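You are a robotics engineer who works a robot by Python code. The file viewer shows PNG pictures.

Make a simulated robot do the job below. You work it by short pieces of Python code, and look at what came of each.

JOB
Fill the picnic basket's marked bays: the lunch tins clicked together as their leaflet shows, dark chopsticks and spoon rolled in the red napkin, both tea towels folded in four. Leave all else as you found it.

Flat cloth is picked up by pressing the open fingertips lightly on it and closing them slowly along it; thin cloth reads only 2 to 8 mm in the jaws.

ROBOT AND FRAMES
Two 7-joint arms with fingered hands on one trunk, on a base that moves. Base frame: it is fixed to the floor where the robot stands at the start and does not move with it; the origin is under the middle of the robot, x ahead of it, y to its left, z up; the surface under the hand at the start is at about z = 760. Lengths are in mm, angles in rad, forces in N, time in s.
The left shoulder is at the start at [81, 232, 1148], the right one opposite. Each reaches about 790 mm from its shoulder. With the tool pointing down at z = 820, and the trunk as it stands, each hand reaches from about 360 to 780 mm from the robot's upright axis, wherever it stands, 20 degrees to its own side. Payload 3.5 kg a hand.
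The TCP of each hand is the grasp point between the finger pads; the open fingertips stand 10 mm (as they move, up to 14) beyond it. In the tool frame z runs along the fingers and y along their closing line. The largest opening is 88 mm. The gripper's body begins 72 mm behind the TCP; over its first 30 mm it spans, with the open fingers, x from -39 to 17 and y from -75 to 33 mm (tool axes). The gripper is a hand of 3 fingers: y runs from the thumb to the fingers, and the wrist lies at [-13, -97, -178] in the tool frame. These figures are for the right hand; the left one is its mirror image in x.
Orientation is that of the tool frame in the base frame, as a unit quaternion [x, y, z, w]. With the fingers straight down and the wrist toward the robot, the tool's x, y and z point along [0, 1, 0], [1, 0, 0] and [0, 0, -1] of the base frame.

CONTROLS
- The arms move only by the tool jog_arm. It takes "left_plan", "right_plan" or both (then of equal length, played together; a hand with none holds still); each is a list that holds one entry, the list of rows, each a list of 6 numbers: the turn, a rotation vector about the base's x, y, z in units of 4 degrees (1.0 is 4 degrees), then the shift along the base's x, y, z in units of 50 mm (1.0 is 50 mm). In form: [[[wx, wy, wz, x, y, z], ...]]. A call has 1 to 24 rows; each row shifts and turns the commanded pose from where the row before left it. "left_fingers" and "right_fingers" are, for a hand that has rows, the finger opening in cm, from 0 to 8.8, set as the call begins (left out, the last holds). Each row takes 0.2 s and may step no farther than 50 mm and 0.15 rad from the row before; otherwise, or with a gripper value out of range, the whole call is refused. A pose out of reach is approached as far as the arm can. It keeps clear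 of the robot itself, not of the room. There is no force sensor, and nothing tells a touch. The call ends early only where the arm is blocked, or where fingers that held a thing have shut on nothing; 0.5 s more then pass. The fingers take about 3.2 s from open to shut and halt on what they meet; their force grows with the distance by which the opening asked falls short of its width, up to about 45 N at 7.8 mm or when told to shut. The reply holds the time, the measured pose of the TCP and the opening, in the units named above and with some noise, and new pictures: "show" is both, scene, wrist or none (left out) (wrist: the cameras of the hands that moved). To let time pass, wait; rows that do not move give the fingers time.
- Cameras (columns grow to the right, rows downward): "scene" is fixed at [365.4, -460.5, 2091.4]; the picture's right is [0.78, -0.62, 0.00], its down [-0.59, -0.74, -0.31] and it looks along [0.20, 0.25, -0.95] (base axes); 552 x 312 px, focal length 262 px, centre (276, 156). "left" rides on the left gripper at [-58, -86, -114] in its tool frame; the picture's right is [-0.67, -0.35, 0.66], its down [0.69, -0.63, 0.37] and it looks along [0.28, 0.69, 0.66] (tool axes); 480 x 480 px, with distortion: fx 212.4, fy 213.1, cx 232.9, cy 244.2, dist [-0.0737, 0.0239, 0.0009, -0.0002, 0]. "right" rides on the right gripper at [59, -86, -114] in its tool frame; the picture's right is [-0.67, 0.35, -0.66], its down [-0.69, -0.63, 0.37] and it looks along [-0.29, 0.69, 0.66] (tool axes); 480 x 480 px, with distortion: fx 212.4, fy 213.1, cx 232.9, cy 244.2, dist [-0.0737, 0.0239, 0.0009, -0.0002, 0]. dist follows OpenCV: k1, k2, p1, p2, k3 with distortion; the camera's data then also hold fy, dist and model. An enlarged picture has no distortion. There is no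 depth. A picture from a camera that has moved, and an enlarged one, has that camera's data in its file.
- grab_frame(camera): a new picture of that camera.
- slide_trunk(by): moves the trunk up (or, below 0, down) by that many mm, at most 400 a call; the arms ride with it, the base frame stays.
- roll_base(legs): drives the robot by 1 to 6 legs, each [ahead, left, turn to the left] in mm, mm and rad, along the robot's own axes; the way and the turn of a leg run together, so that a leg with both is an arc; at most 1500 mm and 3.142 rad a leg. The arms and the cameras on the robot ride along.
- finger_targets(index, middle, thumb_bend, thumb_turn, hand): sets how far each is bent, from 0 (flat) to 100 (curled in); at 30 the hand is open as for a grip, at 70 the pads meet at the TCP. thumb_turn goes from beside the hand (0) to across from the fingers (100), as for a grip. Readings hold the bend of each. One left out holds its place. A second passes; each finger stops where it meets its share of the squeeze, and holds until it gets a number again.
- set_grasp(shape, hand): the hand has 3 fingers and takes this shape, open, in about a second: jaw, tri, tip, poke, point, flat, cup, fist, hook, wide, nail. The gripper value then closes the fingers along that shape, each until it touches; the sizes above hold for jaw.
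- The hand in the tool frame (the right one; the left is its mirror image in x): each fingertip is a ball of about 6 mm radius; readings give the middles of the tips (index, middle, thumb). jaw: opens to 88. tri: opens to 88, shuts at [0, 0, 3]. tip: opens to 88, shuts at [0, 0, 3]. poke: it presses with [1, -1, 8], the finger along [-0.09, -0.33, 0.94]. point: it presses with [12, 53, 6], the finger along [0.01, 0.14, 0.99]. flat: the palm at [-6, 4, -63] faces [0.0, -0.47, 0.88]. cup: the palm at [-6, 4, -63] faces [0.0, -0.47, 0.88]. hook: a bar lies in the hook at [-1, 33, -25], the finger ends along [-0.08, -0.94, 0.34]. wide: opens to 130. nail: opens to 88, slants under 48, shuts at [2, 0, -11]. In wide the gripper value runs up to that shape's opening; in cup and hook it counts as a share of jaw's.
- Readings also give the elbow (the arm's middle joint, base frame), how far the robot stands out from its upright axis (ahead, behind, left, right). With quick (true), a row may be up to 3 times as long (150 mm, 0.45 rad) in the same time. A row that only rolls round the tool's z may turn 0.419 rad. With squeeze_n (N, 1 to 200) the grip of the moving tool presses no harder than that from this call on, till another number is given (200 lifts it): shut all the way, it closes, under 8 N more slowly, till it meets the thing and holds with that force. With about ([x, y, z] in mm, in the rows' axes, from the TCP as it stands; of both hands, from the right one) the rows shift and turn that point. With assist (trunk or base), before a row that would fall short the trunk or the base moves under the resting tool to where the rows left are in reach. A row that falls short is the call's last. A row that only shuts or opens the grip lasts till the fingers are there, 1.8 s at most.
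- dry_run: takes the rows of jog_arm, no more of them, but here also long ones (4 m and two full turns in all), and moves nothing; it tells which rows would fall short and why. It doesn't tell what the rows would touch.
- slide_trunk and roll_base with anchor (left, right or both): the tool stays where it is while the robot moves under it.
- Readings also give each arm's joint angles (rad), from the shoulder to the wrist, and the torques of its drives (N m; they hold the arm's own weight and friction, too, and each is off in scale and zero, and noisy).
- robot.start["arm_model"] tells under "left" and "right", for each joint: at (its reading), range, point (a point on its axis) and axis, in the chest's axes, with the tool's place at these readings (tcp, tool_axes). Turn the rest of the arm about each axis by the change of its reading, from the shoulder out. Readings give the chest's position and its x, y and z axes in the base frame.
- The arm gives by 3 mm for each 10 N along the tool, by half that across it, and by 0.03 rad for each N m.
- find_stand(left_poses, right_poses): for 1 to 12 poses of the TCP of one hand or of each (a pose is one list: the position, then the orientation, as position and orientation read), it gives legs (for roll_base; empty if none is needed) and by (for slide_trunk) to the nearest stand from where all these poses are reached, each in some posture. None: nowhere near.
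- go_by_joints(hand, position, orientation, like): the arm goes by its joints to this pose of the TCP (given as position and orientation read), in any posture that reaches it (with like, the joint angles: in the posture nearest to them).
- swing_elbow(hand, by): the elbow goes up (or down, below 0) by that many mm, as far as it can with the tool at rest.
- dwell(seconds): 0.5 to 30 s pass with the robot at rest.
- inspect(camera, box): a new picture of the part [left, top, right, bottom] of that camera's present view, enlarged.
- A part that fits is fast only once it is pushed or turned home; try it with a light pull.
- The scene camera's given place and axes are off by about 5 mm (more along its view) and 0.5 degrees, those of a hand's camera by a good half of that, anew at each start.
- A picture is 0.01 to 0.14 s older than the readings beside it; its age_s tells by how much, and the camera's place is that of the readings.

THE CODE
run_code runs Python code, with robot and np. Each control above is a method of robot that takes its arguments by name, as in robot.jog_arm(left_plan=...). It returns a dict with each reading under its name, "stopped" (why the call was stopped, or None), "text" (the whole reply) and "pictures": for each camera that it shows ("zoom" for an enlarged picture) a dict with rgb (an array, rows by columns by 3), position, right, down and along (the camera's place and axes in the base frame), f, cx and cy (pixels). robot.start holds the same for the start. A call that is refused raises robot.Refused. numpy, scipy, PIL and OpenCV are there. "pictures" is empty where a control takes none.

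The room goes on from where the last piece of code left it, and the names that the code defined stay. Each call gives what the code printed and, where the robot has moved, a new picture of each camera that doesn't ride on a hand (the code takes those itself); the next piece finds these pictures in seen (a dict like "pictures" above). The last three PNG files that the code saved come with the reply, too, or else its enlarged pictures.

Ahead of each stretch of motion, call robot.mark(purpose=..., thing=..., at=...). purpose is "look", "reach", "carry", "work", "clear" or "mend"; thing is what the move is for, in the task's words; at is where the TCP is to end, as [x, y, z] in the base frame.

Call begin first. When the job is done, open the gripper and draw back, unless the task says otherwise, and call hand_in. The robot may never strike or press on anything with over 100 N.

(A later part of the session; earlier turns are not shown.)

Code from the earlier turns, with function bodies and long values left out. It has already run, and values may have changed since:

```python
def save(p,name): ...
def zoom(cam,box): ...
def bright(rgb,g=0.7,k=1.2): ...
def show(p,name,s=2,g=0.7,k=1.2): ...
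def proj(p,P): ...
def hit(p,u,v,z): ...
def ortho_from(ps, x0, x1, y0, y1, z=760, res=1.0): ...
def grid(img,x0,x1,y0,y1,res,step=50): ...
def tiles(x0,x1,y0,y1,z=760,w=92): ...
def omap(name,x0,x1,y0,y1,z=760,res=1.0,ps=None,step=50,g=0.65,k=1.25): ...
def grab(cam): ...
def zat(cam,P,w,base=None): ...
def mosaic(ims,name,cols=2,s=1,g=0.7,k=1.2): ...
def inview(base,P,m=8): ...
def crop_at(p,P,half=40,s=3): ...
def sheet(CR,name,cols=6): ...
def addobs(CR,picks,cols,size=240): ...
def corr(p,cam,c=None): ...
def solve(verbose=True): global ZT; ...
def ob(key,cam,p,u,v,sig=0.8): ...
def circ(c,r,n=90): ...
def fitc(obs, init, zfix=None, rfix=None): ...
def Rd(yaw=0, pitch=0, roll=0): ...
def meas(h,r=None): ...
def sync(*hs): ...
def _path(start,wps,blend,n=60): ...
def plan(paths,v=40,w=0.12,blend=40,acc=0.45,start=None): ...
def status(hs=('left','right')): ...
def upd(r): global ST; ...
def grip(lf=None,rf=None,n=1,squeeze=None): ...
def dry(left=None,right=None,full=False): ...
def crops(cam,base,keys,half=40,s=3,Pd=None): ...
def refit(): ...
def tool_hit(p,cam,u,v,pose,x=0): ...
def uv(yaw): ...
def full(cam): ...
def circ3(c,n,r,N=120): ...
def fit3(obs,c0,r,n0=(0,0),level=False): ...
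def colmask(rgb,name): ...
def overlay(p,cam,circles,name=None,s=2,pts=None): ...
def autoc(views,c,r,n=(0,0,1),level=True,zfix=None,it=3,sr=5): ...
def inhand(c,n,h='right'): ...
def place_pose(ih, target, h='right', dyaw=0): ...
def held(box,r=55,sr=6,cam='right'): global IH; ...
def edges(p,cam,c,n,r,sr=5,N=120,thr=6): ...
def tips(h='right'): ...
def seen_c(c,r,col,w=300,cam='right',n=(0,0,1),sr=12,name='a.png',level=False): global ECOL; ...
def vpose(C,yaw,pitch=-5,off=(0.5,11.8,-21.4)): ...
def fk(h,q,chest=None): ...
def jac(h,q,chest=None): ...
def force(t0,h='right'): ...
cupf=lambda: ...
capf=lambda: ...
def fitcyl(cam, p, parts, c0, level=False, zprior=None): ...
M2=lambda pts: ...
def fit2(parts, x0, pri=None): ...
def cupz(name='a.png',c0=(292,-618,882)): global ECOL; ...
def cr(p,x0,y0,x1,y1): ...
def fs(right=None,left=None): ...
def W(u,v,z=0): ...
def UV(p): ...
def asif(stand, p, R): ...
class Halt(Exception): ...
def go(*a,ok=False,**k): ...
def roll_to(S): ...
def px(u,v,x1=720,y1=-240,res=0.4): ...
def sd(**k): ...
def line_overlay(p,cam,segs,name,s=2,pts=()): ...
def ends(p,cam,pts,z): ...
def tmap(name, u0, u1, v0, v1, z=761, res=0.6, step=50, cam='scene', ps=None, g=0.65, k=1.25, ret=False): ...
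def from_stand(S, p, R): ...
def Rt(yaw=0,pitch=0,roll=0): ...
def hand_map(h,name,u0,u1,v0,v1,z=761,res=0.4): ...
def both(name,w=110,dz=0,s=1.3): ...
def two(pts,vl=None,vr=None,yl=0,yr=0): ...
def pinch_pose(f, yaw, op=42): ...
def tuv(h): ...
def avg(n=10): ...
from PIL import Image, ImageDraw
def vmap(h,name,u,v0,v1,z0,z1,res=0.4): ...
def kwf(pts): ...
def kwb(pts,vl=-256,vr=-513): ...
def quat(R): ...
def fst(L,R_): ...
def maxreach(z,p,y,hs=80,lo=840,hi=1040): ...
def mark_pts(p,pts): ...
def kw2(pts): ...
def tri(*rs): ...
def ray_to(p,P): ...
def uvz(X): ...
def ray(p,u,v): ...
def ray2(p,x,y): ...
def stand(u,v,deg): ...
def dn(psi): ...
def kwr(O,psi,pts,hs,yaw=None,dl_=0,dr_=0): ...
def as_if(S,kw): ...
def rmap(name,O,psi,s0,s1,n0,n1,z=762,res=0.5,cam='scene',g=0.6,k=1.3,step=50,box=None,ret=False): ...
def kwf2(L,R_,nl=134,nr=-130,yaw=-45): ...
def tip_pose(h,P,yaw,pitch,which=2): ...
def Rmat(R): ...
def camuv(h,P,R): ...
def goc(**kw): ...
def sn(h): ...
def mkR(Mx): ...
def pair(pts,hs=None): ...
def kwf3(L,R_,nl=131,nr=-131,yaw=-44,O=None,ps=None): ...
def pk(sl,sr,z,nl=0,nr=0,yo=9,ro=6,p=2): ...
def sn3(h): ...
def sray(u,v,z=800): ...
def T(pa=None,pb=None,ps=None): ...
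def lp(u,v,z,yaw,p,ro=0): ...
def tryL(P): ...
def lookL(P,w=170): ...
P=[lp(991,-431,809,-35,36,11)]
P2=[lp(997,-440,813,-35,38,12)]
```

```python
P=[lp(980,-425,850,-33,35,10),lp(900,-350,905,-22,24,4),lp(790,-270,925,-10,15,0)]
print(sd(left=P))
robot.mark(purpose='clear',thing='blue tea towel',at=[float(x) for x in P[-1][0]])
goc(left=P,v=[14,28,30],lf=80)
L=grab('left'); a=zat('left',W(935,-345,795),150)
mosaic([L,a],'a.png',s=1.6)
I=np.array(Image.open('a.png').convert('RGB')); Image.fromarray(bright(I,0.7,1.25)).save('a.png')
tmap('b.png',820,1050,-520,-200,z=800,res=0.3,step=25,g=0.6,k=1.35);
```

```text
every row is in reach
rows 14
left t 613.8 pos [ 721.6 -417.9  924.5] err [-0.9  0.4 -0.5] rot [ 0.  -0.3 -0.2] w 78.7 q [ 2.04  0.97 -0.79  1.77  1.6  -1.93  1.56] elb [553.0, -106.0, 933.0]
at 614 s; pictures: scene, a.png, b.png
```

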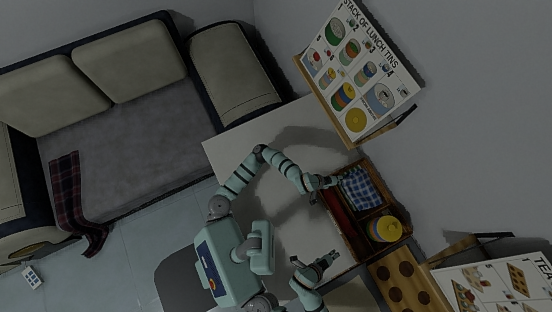

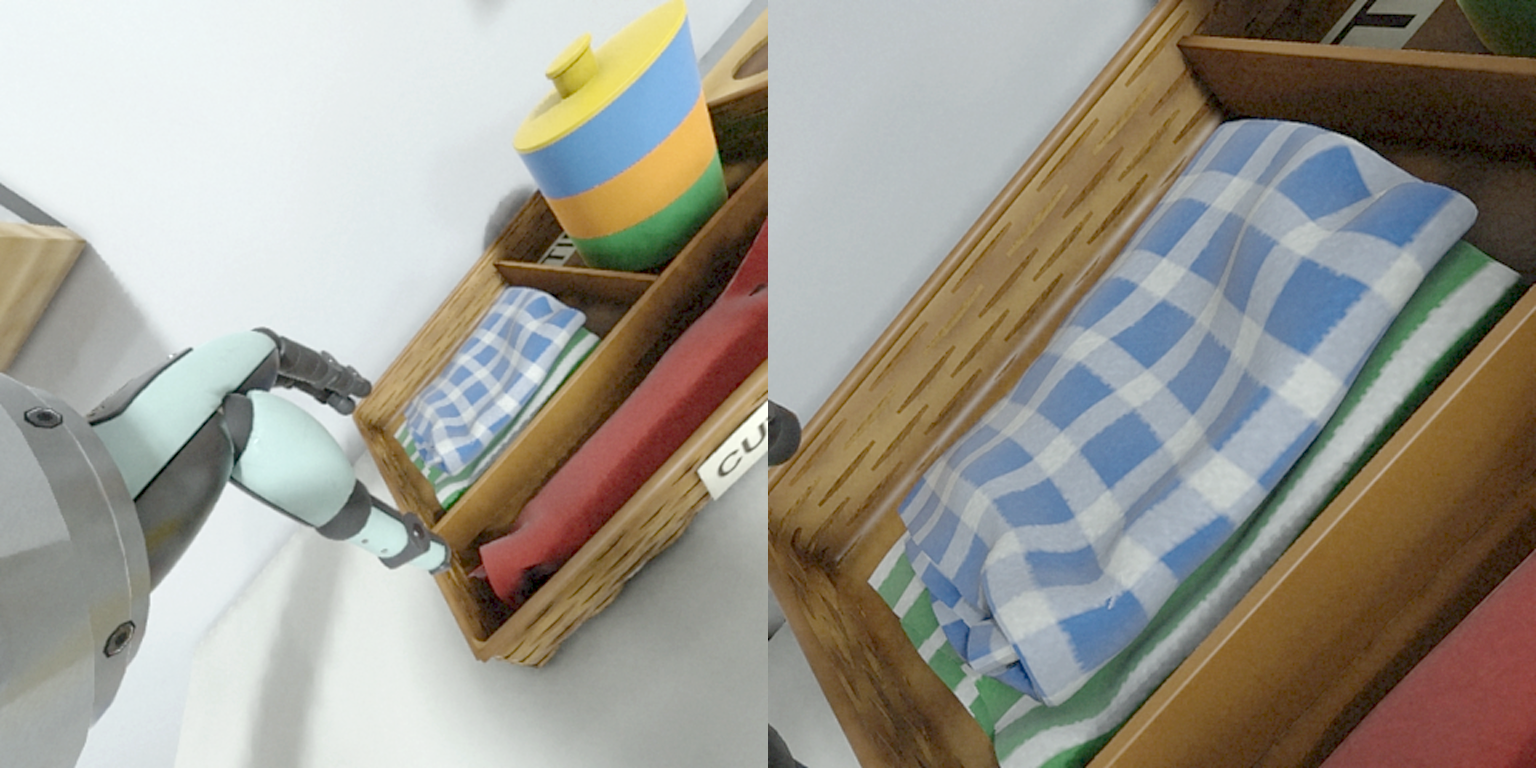

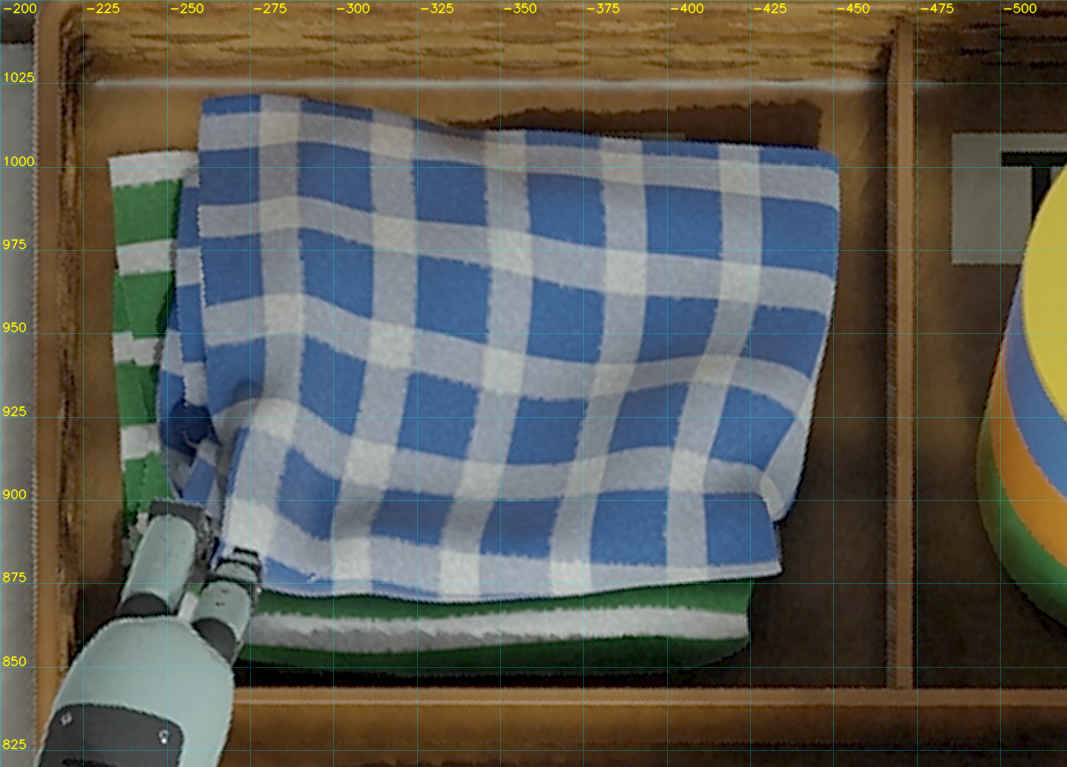

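```python
P=[lp(600,-185,960,0,10)]
print(sd(left=P))
robot.mark(purpose='clear',thing='picnic basket',at=[float(x) for x in P[-1][0]])
goc(left=P,v=35)
r=upd(robot.slide_trunk(by=130)); print(r.get('stopped')); sync(); status()
tmap('a.png',720,1070,-660,-180,z=800,res=0.42,step=50,g=0.6,k=1.3)
tmap('b.png',280,1150,-1000,350,z=765,res=1.1,step=100,g=0.65,k=1.25);
```

```text
every row is in reach
rows 8
left t 615.8 pos [ 552.3 -297.8  959.4] err [-0.3  0.2 -0.6] rot [-0.1 -0.2  0.1] w 78.7 q [ 2.43  1.46 -0.92  2.31  2.36 -2.22  2.17] elb [465.0, 7.0, 1021.0]
None
left t 617.9 pos [ 553.7 -298.1 1087.7] err [0. 0. 0.] rot [0. 0. 0.] w 78.7 q [ 2.11  1.4  -1.14  2.21  1.96 -1.85  1.9 ] elb [400.0, 19.0, 1188.0]
right t 617.9 pos [ 489.2 -625.2 1088.4] err [0. 0. 0.] rot [0. 0. 0.] w 79.9 q [ 2.12  1.39 -1.15  2.2   1.96 -1.84  1.89] elb [225.0, -860.0, 1190.0]
at 618 s; pictures: scene, a.png, b.png
```

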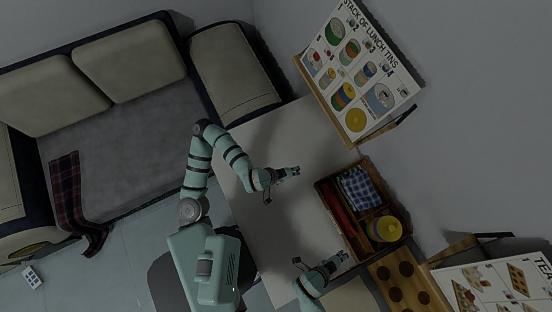

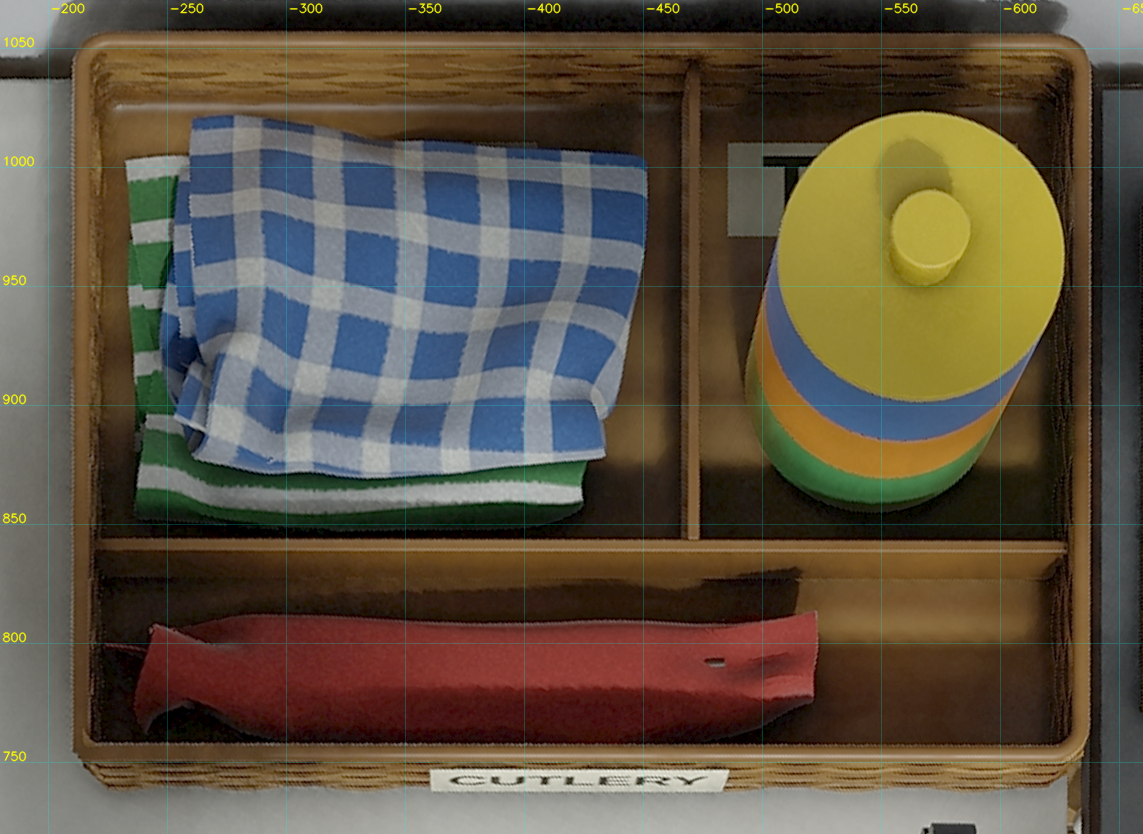

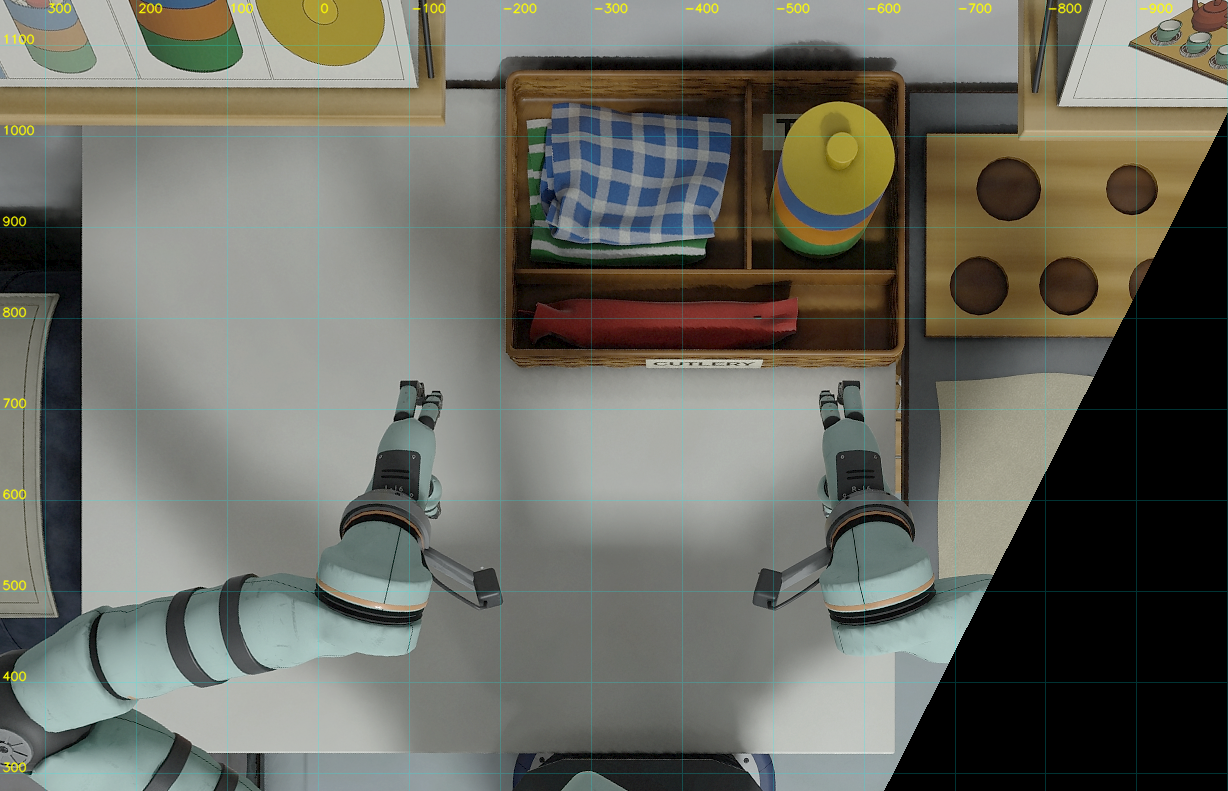

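```python
s0=robot.start['pictures']['scene']; s1=grab('scene')
im=np.concatenate([bright(s0['rgb'],0.7,1.25),bright(s1['rgb'],0.7,1.25)],0)
Image.fromarray(im).resize((1104,1248),Image.LANCZOS).save('a.png')
z=zoom('scene',[290,0,440,150]); Image.fromarray(bright(z['rgb'],0.8,1.15)).resize((1380,780),Image.LANCZOS).save('b.png')
L=grab('left'); R=grab('right'); mosaic([L,R],'c.png',s=1.5)
```

```text
at 618 s; pictures: a.png, b.png, c.png
```

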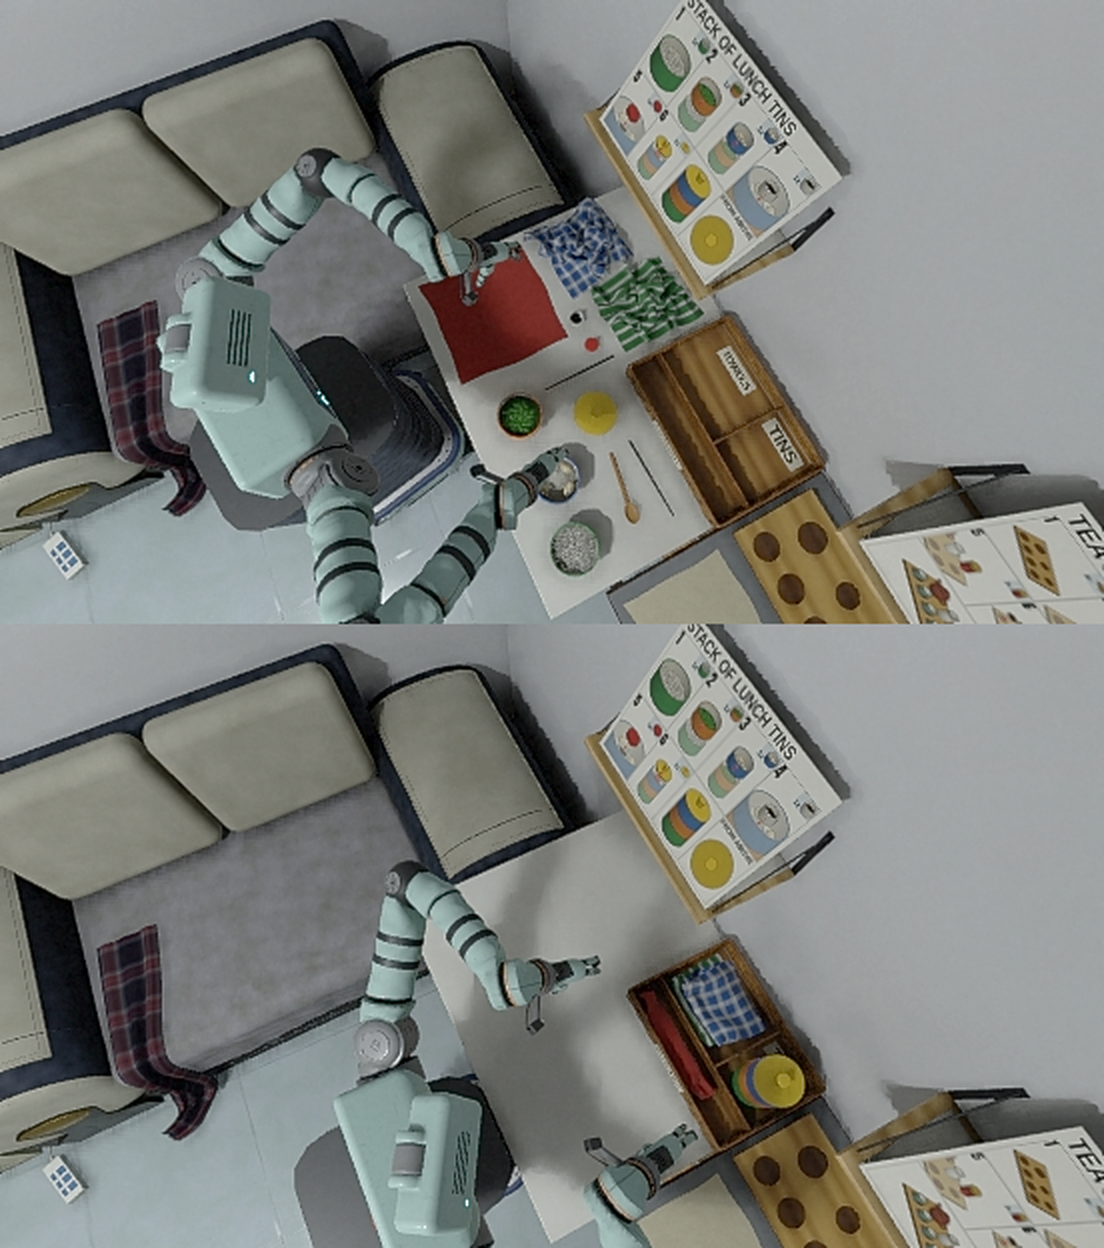

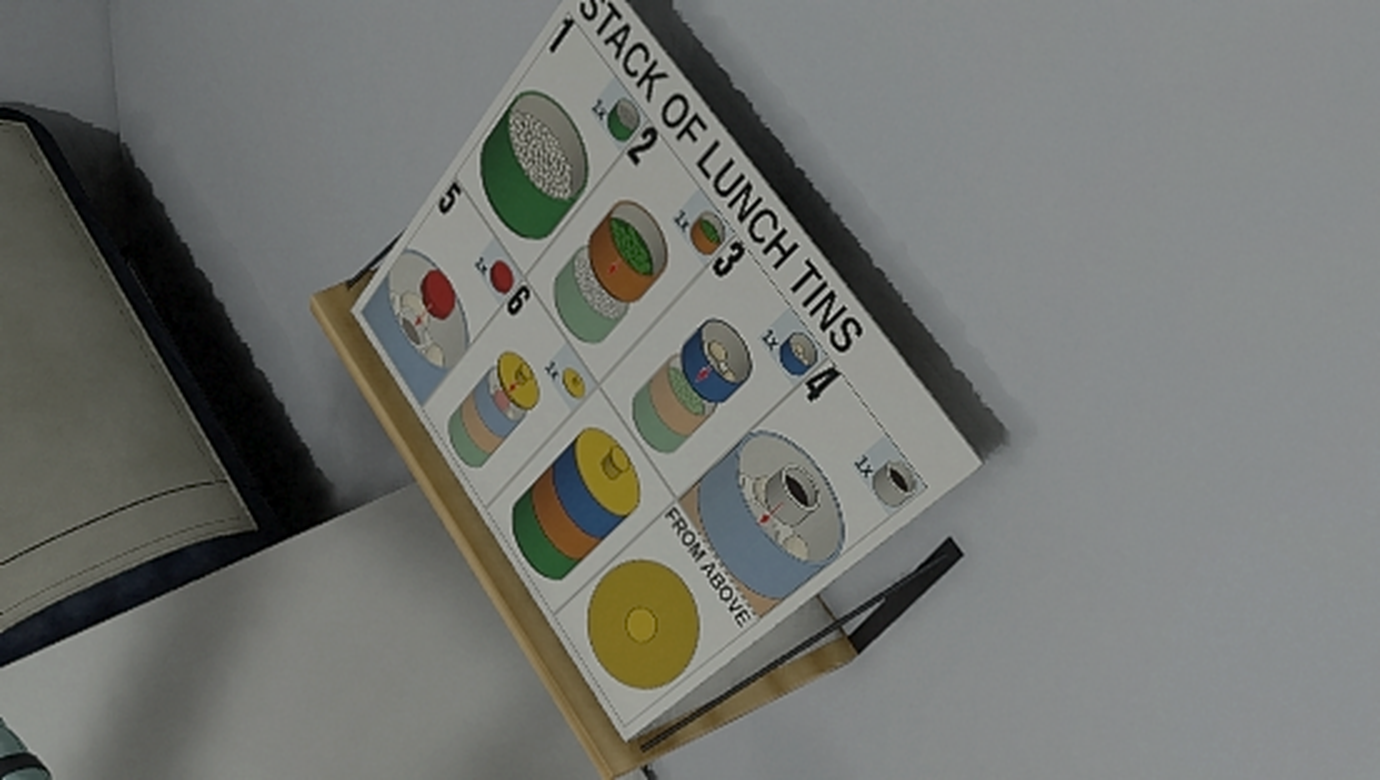

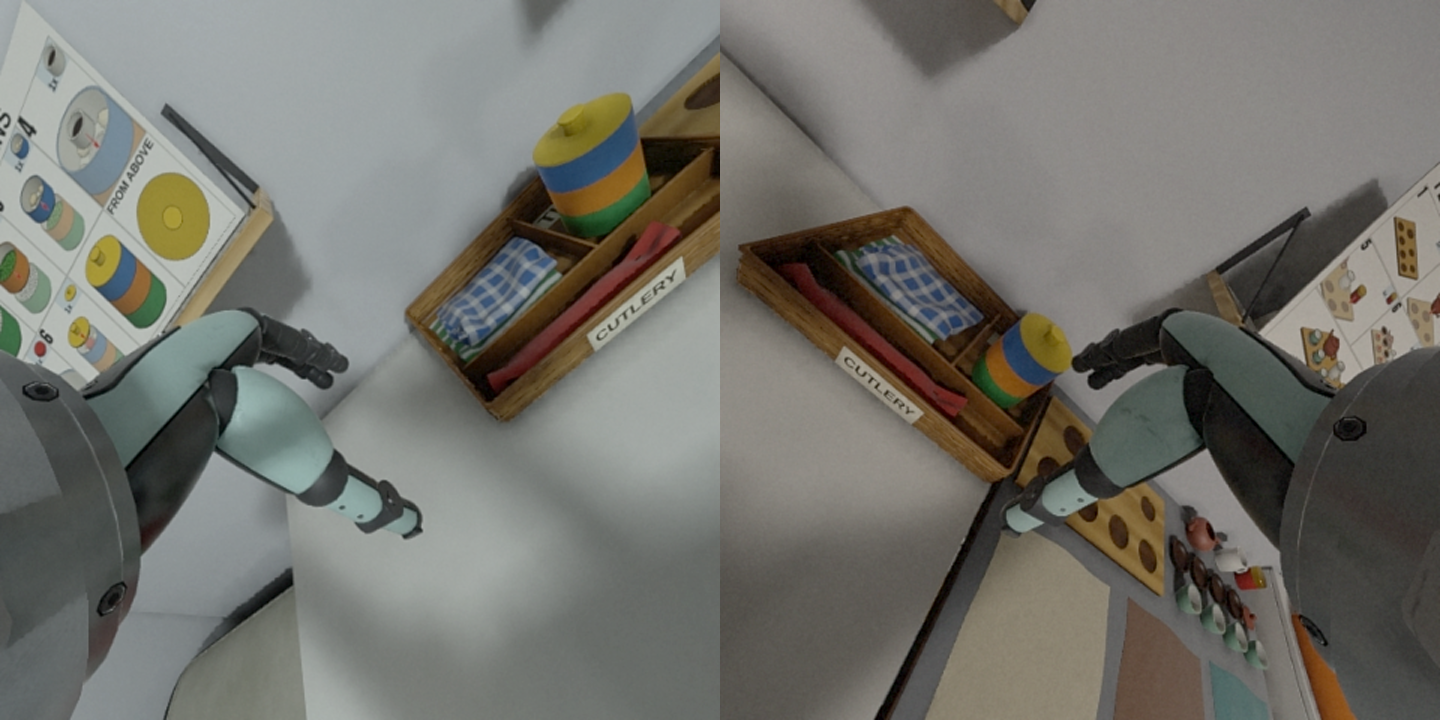

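Request:
hand_in()

```text
Handed in.
```

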